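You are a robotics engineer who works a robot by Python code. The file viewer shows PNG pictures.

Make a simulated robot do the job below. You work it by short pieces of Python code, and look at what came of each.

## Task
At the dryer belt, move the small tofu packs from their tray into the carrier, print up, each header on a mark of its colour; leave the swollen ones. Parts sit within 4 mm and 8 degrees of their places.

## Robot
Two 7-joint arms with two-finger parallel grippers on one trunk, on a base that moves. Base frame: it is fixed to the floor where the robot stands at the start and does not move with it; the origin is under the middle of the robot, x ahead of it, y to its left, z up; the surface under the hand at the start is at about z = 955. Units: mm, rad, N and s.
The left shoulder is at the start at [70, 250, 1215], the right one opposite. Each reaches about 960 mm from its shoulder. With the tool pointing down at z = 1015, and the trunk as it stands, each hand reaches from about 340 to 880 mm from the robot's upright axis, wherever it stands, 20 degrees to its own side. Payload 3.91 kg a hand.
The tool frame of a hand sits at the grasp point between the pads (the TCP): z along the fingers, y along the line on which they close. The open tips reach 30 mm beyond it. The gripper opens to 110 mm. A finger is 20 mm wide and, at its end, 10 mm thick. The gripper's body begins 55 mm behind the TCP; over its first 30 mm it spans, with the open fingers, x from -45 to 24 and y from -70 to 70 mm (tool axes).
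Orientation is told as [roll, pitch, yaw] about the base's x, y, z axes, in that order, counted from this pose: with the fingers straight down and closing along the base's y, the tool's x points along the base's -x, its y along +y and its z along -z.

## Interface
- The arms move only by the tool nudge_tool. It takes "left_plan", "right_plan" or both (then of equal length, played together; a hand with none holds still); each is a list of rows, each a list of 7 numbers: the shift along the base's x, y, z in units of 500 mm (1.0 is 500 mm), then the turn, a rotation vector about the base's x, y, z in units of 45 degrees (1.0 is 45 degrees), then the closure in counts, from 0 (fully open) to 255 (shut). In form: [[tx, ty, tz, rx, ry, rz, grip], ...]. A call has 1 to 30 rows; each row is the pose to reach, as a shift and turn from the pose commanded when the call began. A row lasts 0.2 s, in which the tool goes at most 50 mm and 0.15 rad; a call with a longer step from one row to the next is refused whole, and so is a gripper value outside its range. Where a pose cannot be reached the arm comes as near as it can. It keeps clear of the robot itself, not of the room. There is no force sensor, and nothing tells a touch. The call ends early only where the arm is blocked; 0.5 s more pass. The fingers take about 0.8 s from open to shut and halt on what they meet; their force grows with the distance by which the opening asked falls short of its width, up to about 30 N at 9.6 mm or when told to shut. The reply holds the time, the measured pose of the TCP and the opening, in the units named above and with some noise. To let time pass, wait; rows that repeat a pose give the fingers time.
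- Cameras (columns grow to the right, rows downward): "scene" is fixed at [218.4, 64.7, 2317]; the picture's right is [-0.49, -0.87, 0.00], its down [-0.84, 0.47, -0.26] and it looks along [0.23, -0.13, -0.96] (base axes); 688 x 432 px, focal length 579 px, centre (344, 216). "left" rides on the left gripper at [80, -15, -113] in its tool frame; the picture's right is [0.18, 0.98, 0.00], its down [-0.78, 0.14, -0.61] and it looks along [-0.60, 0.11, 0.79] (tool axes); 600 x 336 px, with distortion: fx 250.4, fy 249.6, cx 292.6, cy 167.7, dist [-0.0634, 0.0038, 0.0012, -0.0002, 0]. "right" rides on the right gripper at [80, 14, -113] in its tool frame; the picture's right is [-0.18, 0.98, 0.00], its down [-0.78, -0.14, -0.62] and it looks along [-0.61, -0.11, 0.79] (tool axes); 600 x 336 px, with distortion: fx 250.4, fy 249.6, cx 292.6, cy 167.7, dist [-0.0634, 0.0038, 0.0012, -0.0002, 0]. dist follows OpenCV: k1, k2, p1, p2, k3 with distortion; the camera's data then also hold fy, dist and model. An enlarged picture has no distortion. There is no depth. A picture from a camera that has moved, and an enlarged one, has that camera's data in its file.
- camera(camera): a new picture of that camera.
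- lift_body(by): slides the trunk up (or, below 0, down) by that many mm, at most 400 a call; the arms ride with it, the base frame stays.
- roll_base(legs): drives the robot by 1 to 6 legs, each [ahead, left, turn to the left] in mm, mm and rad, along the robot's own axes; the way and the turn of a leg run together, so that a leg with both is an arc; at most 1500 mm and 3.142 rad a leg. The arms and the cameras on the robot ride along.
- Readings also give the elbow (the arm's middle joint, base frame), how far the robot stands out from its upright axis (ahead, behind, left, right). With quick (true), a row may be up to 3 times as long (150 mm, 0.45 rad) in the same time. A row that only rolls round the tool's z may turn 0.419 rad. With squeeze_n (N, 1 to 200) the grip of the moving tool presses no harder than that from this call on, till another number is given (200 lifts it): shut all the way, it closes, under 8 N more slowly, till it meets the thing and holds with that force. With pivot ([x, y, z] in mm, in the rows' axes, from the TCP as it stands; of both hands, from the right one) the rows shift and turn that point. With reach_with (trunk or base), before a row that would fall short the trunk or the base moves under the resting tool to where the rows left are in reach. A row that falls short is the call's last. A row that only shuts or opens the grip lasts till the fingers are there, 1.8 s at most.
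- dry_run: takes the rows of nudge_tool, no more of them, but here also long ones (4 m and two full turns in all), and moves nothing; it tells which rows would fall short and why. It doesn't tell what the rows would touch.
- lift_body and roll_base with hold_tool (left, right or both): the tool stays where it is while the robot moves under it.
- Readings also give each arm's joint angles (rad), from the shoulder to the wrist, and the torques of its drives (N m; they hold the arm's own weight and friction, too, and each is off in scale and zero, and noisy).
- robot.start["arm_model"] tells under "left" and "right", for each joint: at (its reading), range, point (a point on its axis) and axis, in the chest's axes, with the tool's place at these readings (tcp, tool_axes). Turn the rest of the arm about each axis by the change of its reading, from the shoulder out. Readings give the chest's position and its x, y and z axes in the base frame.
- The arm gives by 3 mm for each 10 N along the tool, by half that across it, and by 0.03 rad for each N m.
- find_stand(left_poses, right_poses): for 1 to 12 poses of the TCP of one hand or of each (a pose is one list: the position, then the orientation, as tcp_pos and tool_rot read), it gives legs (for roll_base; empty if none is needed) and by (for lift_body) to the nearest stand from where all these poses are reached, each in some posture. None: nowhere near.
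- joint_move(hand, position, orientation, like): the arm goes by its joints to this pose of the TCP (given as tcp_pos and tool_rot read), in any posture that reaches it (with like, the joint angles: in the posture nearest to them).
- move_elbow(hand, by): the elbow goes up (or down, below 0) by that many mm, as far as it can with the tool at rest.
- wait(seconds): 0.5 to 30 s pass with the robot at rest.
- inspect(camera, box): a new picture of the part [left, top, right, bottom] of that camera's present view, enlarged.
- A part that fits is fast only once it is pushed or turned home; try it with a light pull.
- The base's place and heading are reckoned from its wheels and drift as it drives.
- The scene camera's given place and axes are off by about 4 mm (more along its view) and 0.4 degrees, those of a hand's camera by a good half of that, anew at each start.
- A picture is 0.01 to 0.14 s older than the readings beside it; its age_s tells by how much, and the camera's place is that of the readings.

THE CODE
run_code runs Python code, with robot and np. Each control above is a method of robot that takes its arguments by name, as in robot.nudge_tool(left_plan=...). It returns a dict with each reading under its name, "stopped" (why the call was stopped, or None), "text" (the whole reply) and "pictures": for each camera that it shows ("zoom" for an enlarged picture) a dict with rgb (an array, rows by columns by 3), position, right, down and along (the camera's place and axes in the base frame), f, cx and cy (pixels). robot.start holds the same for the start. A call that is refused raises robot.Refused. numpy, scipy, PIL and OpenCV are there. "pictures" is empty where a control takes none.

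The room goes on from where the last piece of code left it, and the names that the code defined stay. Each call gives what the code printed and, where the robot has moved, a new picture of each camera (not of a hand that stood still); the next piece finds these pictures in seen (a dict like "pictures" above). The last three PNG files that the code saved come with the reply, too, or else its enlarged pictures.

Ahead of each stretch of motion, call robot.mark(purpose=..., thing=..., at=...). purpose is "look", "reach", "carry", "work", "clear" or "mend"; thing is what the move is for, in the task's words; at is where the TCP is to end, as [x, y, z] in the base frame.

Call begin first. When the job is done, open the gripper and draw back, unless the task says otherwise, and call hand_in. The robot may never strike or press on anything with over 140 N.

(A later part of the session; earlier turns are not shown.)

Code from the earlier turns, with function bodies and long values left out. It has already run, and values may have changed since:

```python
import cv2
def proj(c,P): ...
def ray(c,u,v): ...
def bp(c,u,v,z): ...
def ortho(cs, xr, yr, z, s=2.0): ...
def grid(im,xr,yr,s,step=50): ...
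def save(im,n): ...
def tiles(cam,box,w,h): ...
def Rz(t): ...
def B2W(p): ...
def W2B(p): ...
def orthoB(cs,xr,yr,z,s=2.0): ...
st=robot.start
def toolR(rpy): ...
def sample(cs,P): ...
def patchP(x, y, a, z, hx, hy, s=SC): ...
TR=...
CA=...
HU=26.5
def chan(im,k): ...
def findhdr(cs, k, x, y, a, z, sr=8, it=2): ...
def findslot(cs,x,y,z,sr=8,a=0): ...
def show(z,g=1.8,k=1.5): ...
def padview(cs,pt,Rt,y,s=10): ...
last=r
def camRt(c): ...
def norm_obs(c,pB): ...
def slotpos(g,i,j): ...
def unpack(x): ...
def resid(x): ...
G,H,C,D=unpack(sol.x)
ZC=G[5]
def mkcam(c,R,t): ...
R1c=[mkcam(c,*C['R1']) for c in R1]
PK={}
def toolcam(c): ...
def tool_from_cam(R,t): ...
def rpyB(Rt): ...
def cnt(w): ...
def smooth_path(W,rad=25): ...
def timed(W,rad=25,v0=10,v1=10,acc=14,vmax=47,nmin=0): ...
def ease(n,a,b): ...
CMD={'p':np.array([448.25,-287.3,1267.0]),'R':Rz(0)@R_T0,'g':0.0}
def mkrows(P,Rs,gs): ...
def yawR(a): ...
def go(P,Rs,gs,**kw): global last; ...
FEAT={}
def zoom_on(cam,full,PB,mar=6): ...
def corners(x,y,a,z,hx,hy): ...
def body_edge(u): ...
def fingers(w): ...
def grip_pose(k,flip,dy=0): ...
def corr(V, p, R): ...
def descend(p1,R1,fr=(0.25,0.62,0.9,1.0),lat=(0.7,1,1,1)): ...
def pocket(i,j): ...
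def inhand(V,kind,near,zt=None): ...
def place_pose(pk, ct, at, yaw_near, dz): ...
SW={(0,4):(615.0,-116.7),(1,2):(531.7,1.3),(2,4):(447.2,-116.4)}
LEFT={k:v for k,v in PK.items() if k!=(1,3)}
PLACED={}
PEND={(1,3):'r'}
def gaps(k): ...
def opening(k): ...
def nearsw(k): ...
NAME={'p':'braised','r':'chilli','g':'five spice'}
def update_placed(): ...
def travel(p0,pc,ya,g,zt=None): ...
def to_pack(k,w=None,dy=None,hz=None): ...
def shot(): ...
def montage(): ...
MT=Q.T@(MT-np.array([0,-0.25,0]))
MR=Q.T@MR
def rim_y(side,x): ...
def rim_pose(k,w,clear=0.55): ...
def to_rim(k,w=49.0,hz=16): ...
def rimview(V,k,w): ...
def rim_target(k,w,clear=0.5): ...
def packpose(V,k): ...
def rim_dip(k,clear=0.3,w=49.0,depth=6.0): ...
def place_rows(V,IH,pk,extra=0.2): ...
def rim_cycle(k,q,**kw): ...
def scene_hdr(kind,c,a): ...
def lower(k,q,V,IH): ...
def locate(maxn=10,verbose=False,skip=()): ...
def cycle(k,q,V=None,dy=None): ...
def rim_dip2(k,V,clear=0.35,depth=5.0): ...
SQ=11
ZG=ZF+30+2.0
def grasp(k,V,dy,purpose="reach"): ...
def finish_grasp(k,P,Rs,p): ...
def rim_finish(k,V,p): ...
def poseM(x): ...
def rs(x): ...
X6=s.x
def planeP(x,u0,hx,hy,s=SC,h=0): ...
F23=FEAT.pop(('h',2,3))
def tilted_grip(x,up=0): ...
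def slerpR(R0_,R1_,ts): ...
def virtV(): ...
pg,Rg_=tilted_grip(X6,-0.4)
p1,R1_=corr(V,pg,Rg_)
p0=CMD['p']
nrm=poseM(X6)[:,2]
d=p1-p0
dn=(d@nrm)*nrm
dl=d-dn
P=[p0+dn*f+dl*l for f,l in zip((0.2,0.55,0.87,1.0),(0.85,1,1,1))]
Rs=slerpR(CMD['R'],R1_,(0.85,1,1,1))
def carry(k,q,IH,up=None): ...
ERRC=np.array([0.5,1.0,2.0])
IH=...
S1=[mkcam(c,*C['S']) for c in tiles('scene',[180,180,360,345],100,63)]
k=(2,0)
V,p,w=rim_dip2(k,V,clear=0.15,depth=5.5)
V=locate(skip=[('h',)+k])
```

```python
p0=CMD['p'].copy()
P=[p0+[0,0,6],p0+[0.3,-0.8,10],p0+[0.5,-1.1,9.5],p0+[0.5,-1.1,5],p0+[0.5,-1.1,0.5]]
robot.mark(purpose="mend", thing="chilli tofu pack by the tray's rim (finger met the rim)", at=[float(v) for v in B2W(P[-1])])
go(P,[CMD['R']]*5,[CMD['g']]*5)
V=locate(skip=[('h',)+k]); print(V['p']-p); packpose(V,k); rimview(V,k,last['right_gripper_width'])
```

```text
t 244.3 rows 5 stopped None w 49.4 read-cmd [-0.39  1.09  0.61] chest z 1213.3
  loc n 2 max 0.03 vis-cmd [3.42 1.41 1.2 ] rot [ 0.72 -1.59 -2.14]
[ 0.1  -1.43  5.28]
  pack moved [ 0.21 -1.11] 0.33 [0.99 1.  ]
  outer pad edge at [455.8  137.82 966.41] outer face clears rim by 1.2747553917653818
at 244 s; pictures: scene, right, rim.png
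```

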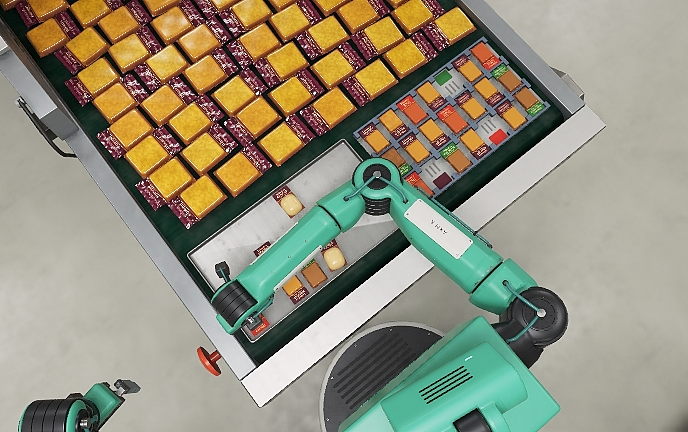

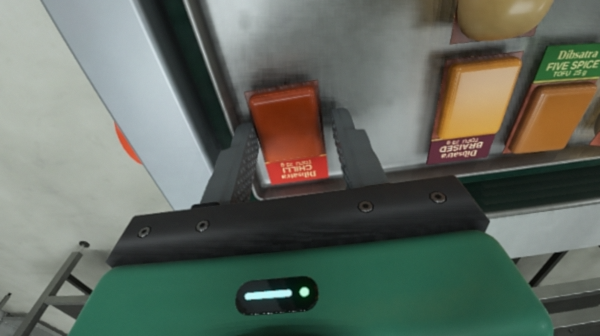

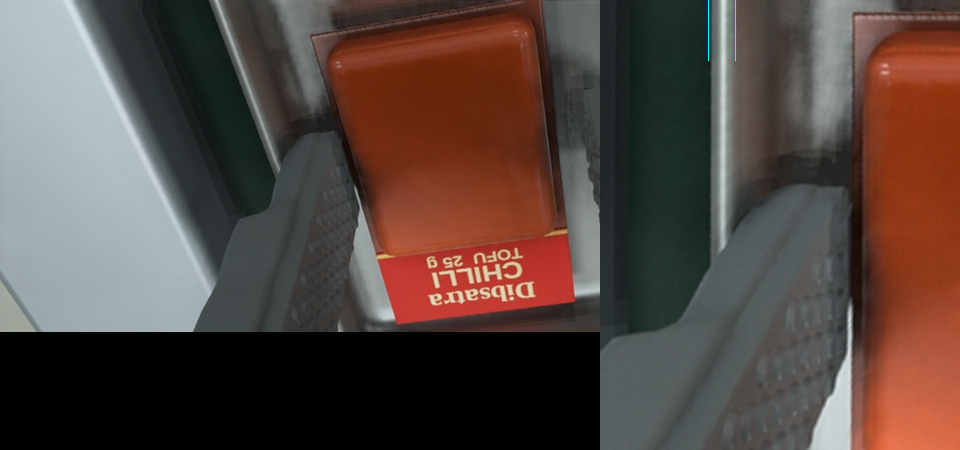

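```python
try:
    dz=ZG-V['p'][2]
    IH=finish_grasp(k,[CMD['p']+[0,0,dz*0.65],CMD['p']+[0,0,dz]],[CMD['R']]*2,p)
    V,IH=carry(k,(2,4),IH); lower(k,(2,4),V,IH)
    cycle((2,2),(2,1))
finally: montage()
```

```text
t 246.1 rows 3 stopped None w 41.6 read-cmd [-0.85 -1.06  1.  ] chest z 1213.3
  loc n 2 max 0.06 vis-cmd [2.84 0.13 2.93] rot [-0.93 -0.29 -0.92]
  grasp off [-0.49 -2.71  1.73]
inhand: centre in tool [-7.52  0.02 26.53] ang 0.0 cc 0.99 | map [447.65 111.75 966.22] -179.97
t 252.6 rows 27 stopped None w 41.6 read-cmd [-1.26  0.66  0.42] chest z 1212.7
  loc n 7 max 0.16 vis-cmd [ 1.2  -0.58  3.11] rot [ 3.4  -4.48 -4.42]
inhand: centre in tool [-7.46  0.01 26.68] ang -0.03 cc 0.995 | map [ 446.43 -634.17  982.28] 179.53
  place shift [ -0.14   0.15 -15.93] 0.22
t 253.7 rows 4 stopped None w 41.6 read-cmd [-1.53  0.48  0.95] chest z 1212.8
  loc n 6 max 0.25 vis-cmd [-0.36  0.74  3.58] rot [ 2.89 -4.41 -8.45]
inhand: centre in tool [-7.46  0.03 26.57] ang -0.04 cc 0.996 | map [ 444.72 -632.72  966.93] 179.53
  seated off [-0.83 -0.   -0.17]
== to pack (2, 2) gaps [60.  12.1] w 48.1 dy 0.97
t 259.1 rows 20 stopped None w 48.4 read-cmd [-2.03  1.38 -1.3 ] chest z 1213.1
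  placed (2, 4) off [-0.94  0.25] deg -0.18 scale 1.0011
  loc n 3 max 0.03 vis-cmd [1.78 2.41 0.95] rot [-1.93 -1.57 -1.33]
t 261.1 rows 5 stopped None w 41.6 read-cmd [-1.15  1.86  1.25] chest z 1213.1
  loc n 2 max 0.03 vis-cmd [2.53 2.04 2.55] rot [-2.54 -3.47 -3.51]
  grasp off [ 0.75 -0.37  1.2 ]
inhand: centre in tool [-7.97 -0.03 25.93] ang -0.21 cc 0.989 | map [448.42   0.64 966.26] 179.17
t 266.1 rows 19 stopped None w 41.6 read-cmd [-1.62  1.87 -0.88] chest z 1216.9
  loc n 6 max 0.04 vis-cmd [0.96 1.68 1.45] rot [ -1.22   0.02 -10.25]
inhand: centre in tool [-7.95 -0.03 25.87] ang -0.19 cc 0.989 | map [ 446.83 -446.    980.86] 179.15
  place shift [  0.09  -0.38 -14.51] 0.6
t 267.2 rows 4 stopped None w 41.6 read-cmd [-2.    1.69 -0.27] chest z 1216.9
  loc n 6 max 0.05 vis-cmd [1.09 1.86 2.1 ] rot [-2.52  0.59 -3.4 ]
inhand: centre in tool [-7.98  0.01 25.93] ang -0.1 cc 0.99 | map [ 447.   -446.42  966.95] 180.05
  seated off [ 0.66  0.31 -0.15]
at 267 s; pictures: scene, right, m.png
```

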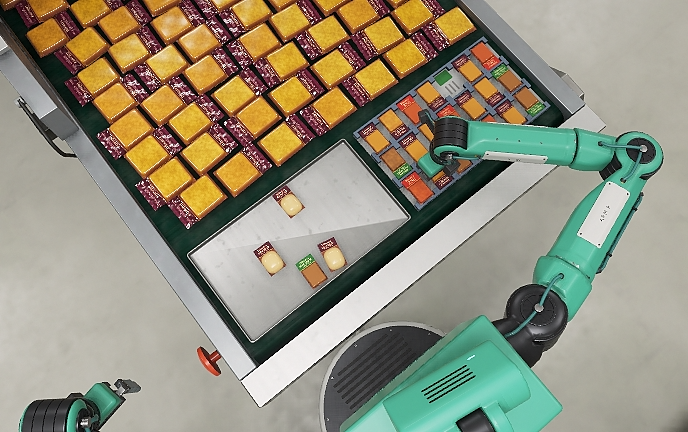

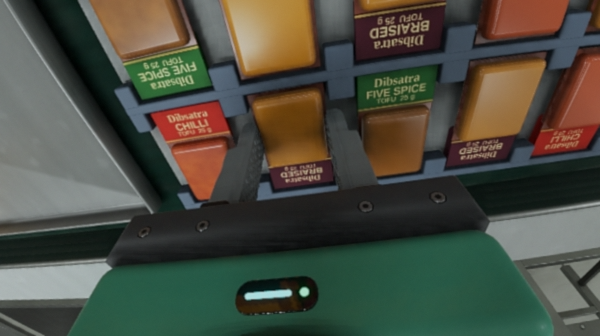

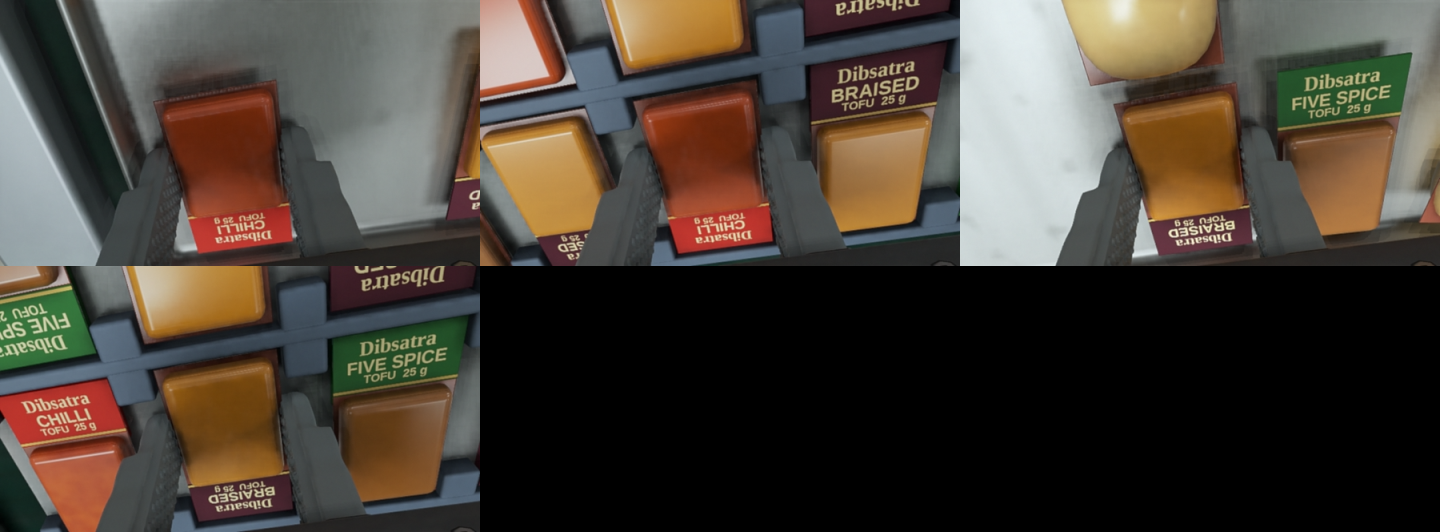

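```python
try: cycle((2,3),(0,4))
finally: montage()
```

```text
== to pack (2, 3) gaps [60.  14.2] w 49.1 dy 0.46
t 271.2 rows 14 stopped None w 49.4 read-cmd [-2.    0.52  0.2 ] chest z 1217.6
  loc n 2 max 0.06 vis-cmd [1.79 0.48 2.46] rot [ 0.36  2.61 -2.59]
t 273.6 rows 5 stopped None w 41.2 read-cmd [-2.03  2.06  0.96] chest z 1217.6
  loc n 1 max 0.01 vis-cmd [2.25 1.39 3.01] rot [ 0.82 -0.26 -6.79]
  grasp off [0.46 0.91 0.14]
inhand: centre in tool [ 7.47 -0.04 25.11] ang 0.01 cc 0.993 | map [447.3  -54.84 966.06] -3.08
t 279.4 rows 23 stopped None w 41.2 read-cmd [-3.11  2.64 -0.96] chest z 1215.0
  placed (2, 1) off [0.36 0.43] deg 0.28 scale 1.0008
  loc n 7 max 0.05 vis-cmd [-0.08  1.2   1.88] rot [ 0.72 -3.59 -3.38]
inhand: centre in tool [ 7.52 -0.03 25.07] ang -0.01 cc 0.991 | map [ 611.3  -633.26  981.29] -0.42
  place shift [  0.29  -0.29 -14.94] 0.17
t 280.5 rows 4 stopped None w 41.2 read-cmd [-0.95  1.81  1.18] chest z 1215.0
  loc n 4 max 0.06 vis-cmd [-0.36  0.33  2.67] rot [ 0.99 -3.34 -6.35]
inhand: centre in tool [ 7.52 -0.02 25.08] ang -0.02 cc 0.991 | map [ 611.29 -634.41  967.14] -0.41
  seated off [-0.45 -0.97  0.04]
at 281 s; pictures: scene, right, m.png
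```

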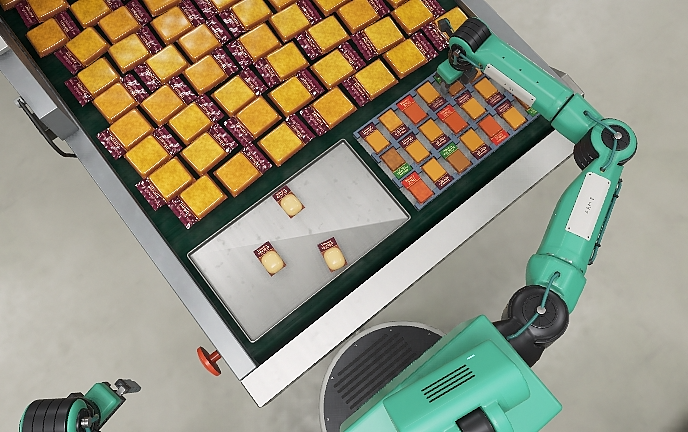

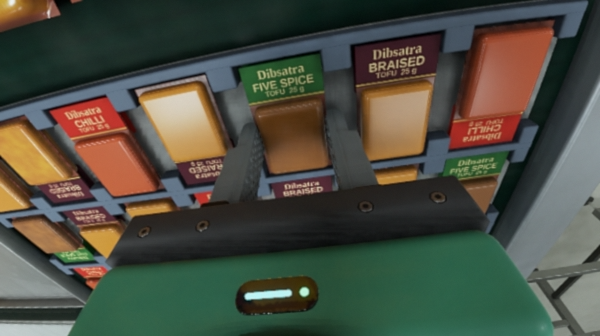

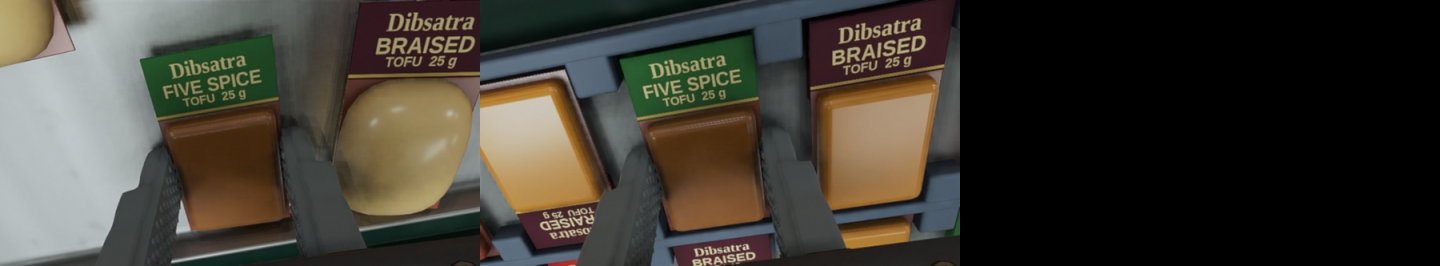

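```python
p0=CMD['p']; pe=np.array([300,-610,1130.])
P=list(timed([p0,np.r_[p0[:2],1075],pe],rad=[(50,90)],v0=10,v1=10,acc=12)); n=len(P); g=cnt(49.5)
gs=list(g*(1-ease(n,3,n-1))); Rs=[CMD['R']]*n
P=[p0]+P; Rs=[CMD['R']]+Rs; gs=[g]+gs
d=robot.dry_run(right_plan=mkrows(P,Rs,gs))['text']; print(d); assert 'short' not in d
robot.mark(purpose="clear", thing="last five spice tofu pack and the carrier", at=[float(v) for v in B2W(pe)])
go(P,Rs,gs)
S2=[mkcam(c,*C['S']) for c in tiles('scene',[180,20,570,350],115,72)]
for i in range(3):
    for j in range(7):
        pk=pocket(i,j); h=pk[:2]+HU*np.array([np.cos(pk[2]),np.sin(pk[2])]); o=findhdr(S2,CA[i][j][0],h[0],h[1],pk[2],966.9,sr=6)
        if o is None: print(i,j,None); continue
        c=o[:2]-HU*np.array([np.cos(o[2]),np.sin(o[2])]); print(i,j,CA[i][j],c-pk[:2],round(np.degrees((o[2]-pk[2]+np.pi)%(2*np.pi)-np.pi),2),round(o[3],3),round(o[4],4))
xr=(385,690); yr=(-810,-330)
save(np.vstack([orthoB(S2,xr,yr,966,2.4),orthoB(R1c,xr,yr,ZC,2.4)]),'car.png')
xr=(370,1000); yr=(-820,190)
save(np.vstack([orthoB(S2,(380,690),(-350,170),966,2)]),'tray.png')
a=st['pictures']['scene']['rgb'].astype(int); b=last['pictures']['scene']['rgb'].astype(int)
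save(np.clip(cv2.GaussianBlur(np.abs(a-b).astype(np.float32),(0,0),1)*4,0,255).astype(np.uint8),'diff.png')
```

```text
every row is in reach
t 283.7 rows 13 stopped None w 110.0 read-cmd [-1.31  0.44 -0.5 ] chest z 1216.9
0 0 pF [ 0.14 -0.39] -0.05 0.996 1.0019
0 1 pN [0.66 0.01] 0.16 0.996 1.0018
0 2 rF [-0.31  0.5 ] -0.1 0.997 1.0015
0 3 pN [ 0.12 -0.  ] -0.12 0.996 1.0017
0 4 gF [-0.42 -1.05] -0.17 0.996 1.0009
0 5 pF [-0.47 -0.94] -0.18 0.996 1.0012
0 6 rN [-0.95  1.19] -0.28 0.996 1.0006
1 0 gN [0.78 0.04] 0.11 0.997 1.0013
1 1 pF [0.44 0.75] -0.22 0.996 1.0015
1 2 pN [ 0.51 -0.14] -0.17 0.996 1.0017
1 3 rF [-0.11 -0.86] 0.18 0.997 1.0014
1 4 pF [-0.49  0.57] 0.14 0.996 1.001
1 5 pN [1.07 0.72] -0.26 0.996 1.0009
1 6 gF [-0.39 -0.13] 0.13 0.996 1.0004
2 0 rF [ 0.37 -0.25] -0.12 0.997 1.0014
2 1 pN [0.34 0.42] 0.3 0.997 1.0013
2 2 gF [ 0.75 -0.5 ] -0.13 0.997 1.0001
2 3 pN [ 0.08 -0.51] 0.04 0.997 1.0004
2 4 rN [-0.96  0.28] -0.16 0.997 1.0008
2 5 pF [ 0.49 -0.25] -0.31 0.996 1.0007
2 6 gN [-0.41  0.03] -0.02 0.996 1.0002
Traceback (most recent call last):
  File "code55", line 19, in <module>
    a=st['pictures']['scene']['rgb'].astype(int); b=last['pictures']['scene']['rgb'].astype(int)
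                                                    ~~~~~~~~~~~~~~~~^^^^^^^^^
KeyError: 'scene'
at 284 s; pictures: scene, right, car.png, tray.png
```

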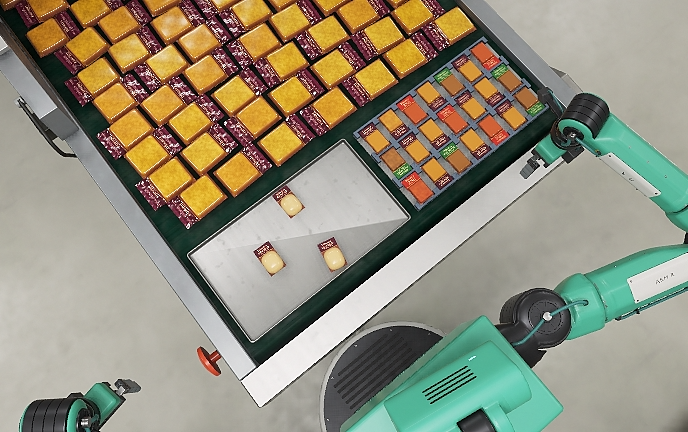

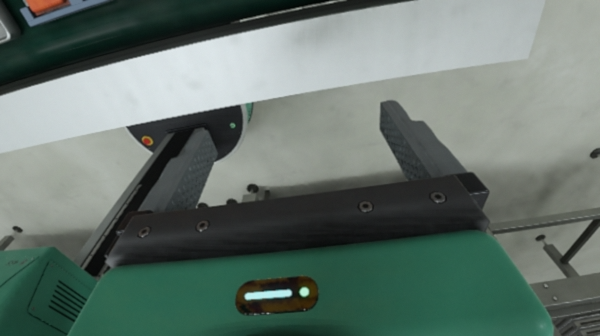

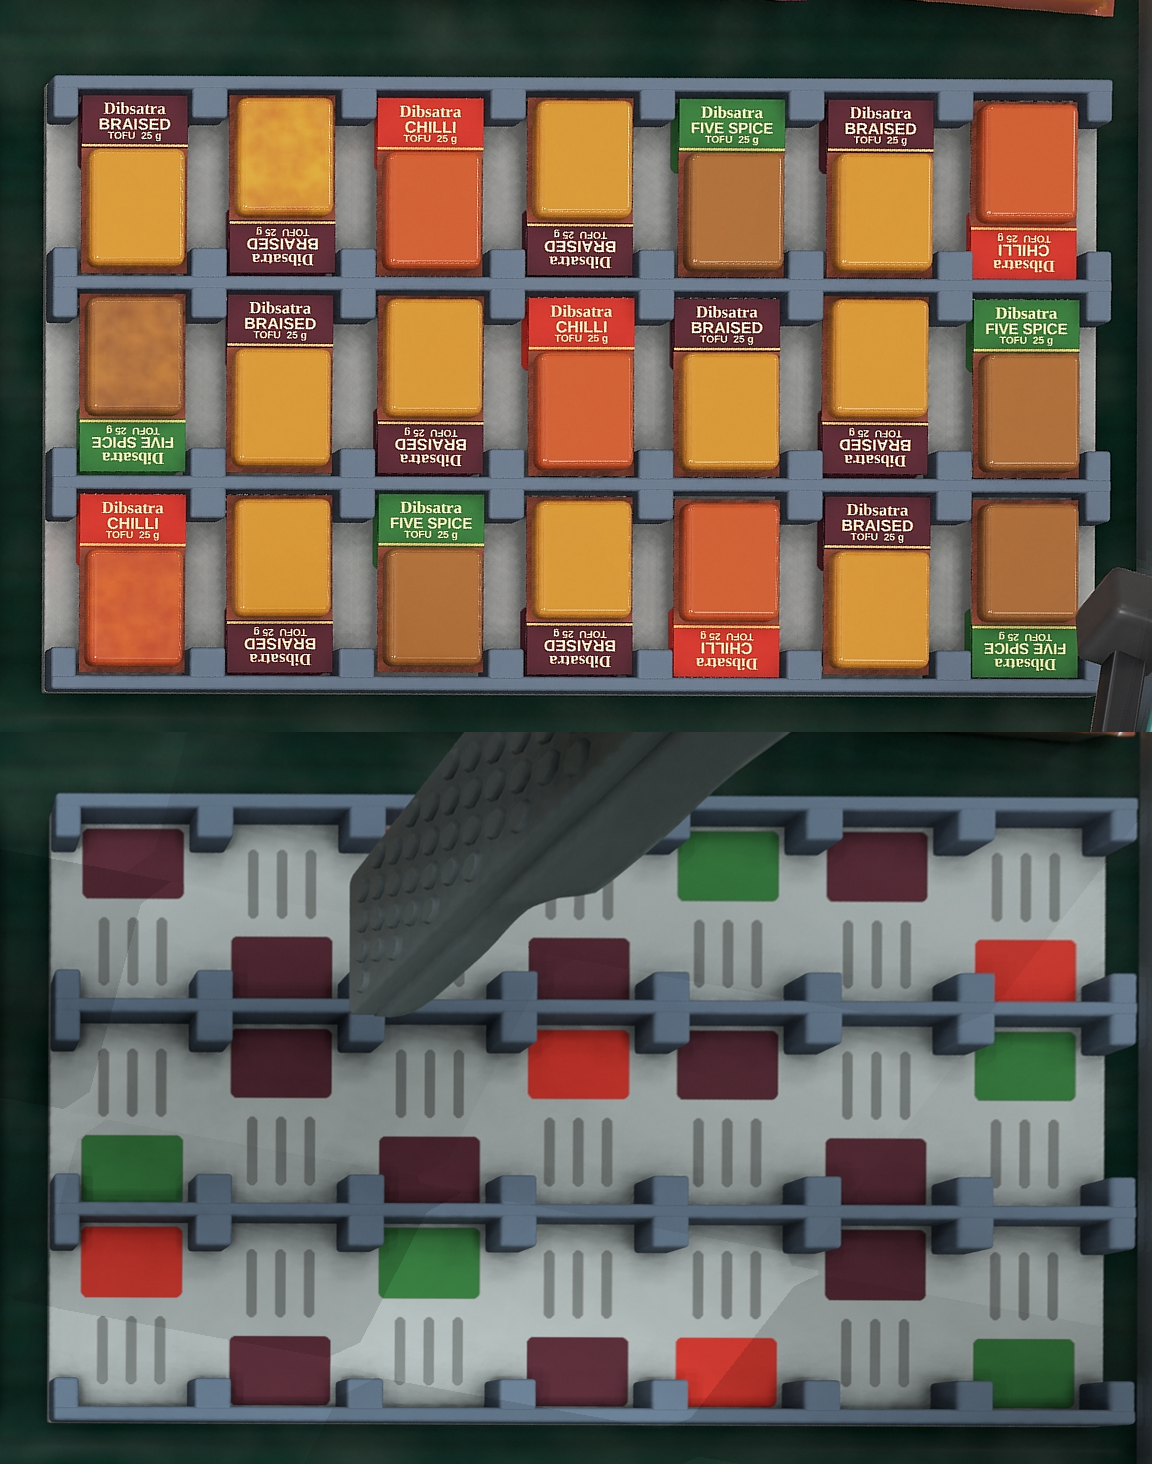

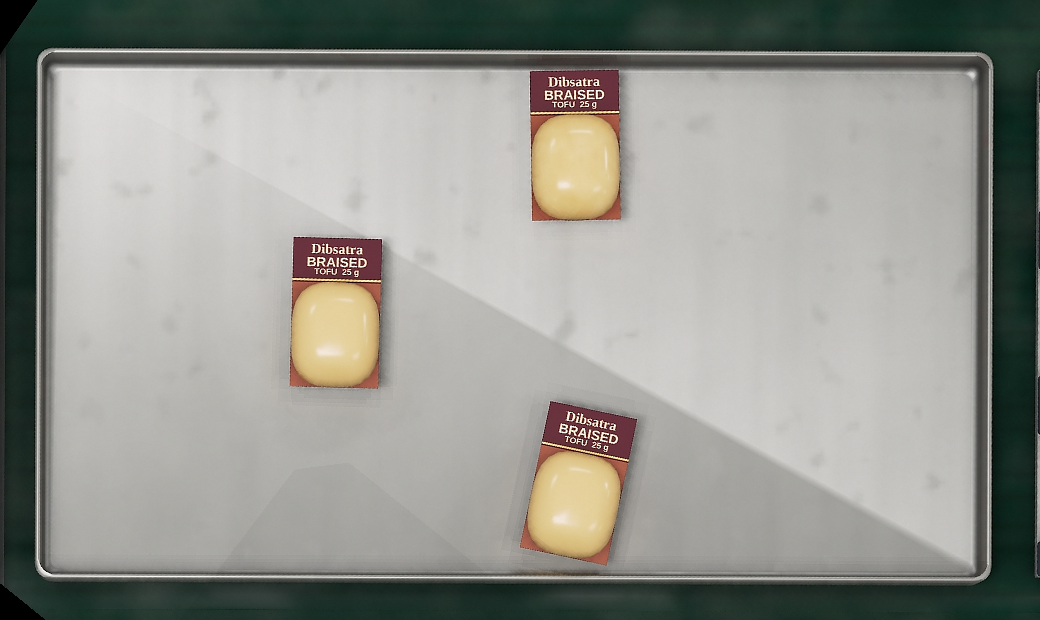

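Request:
hand_in()

```text
Handed in.
```

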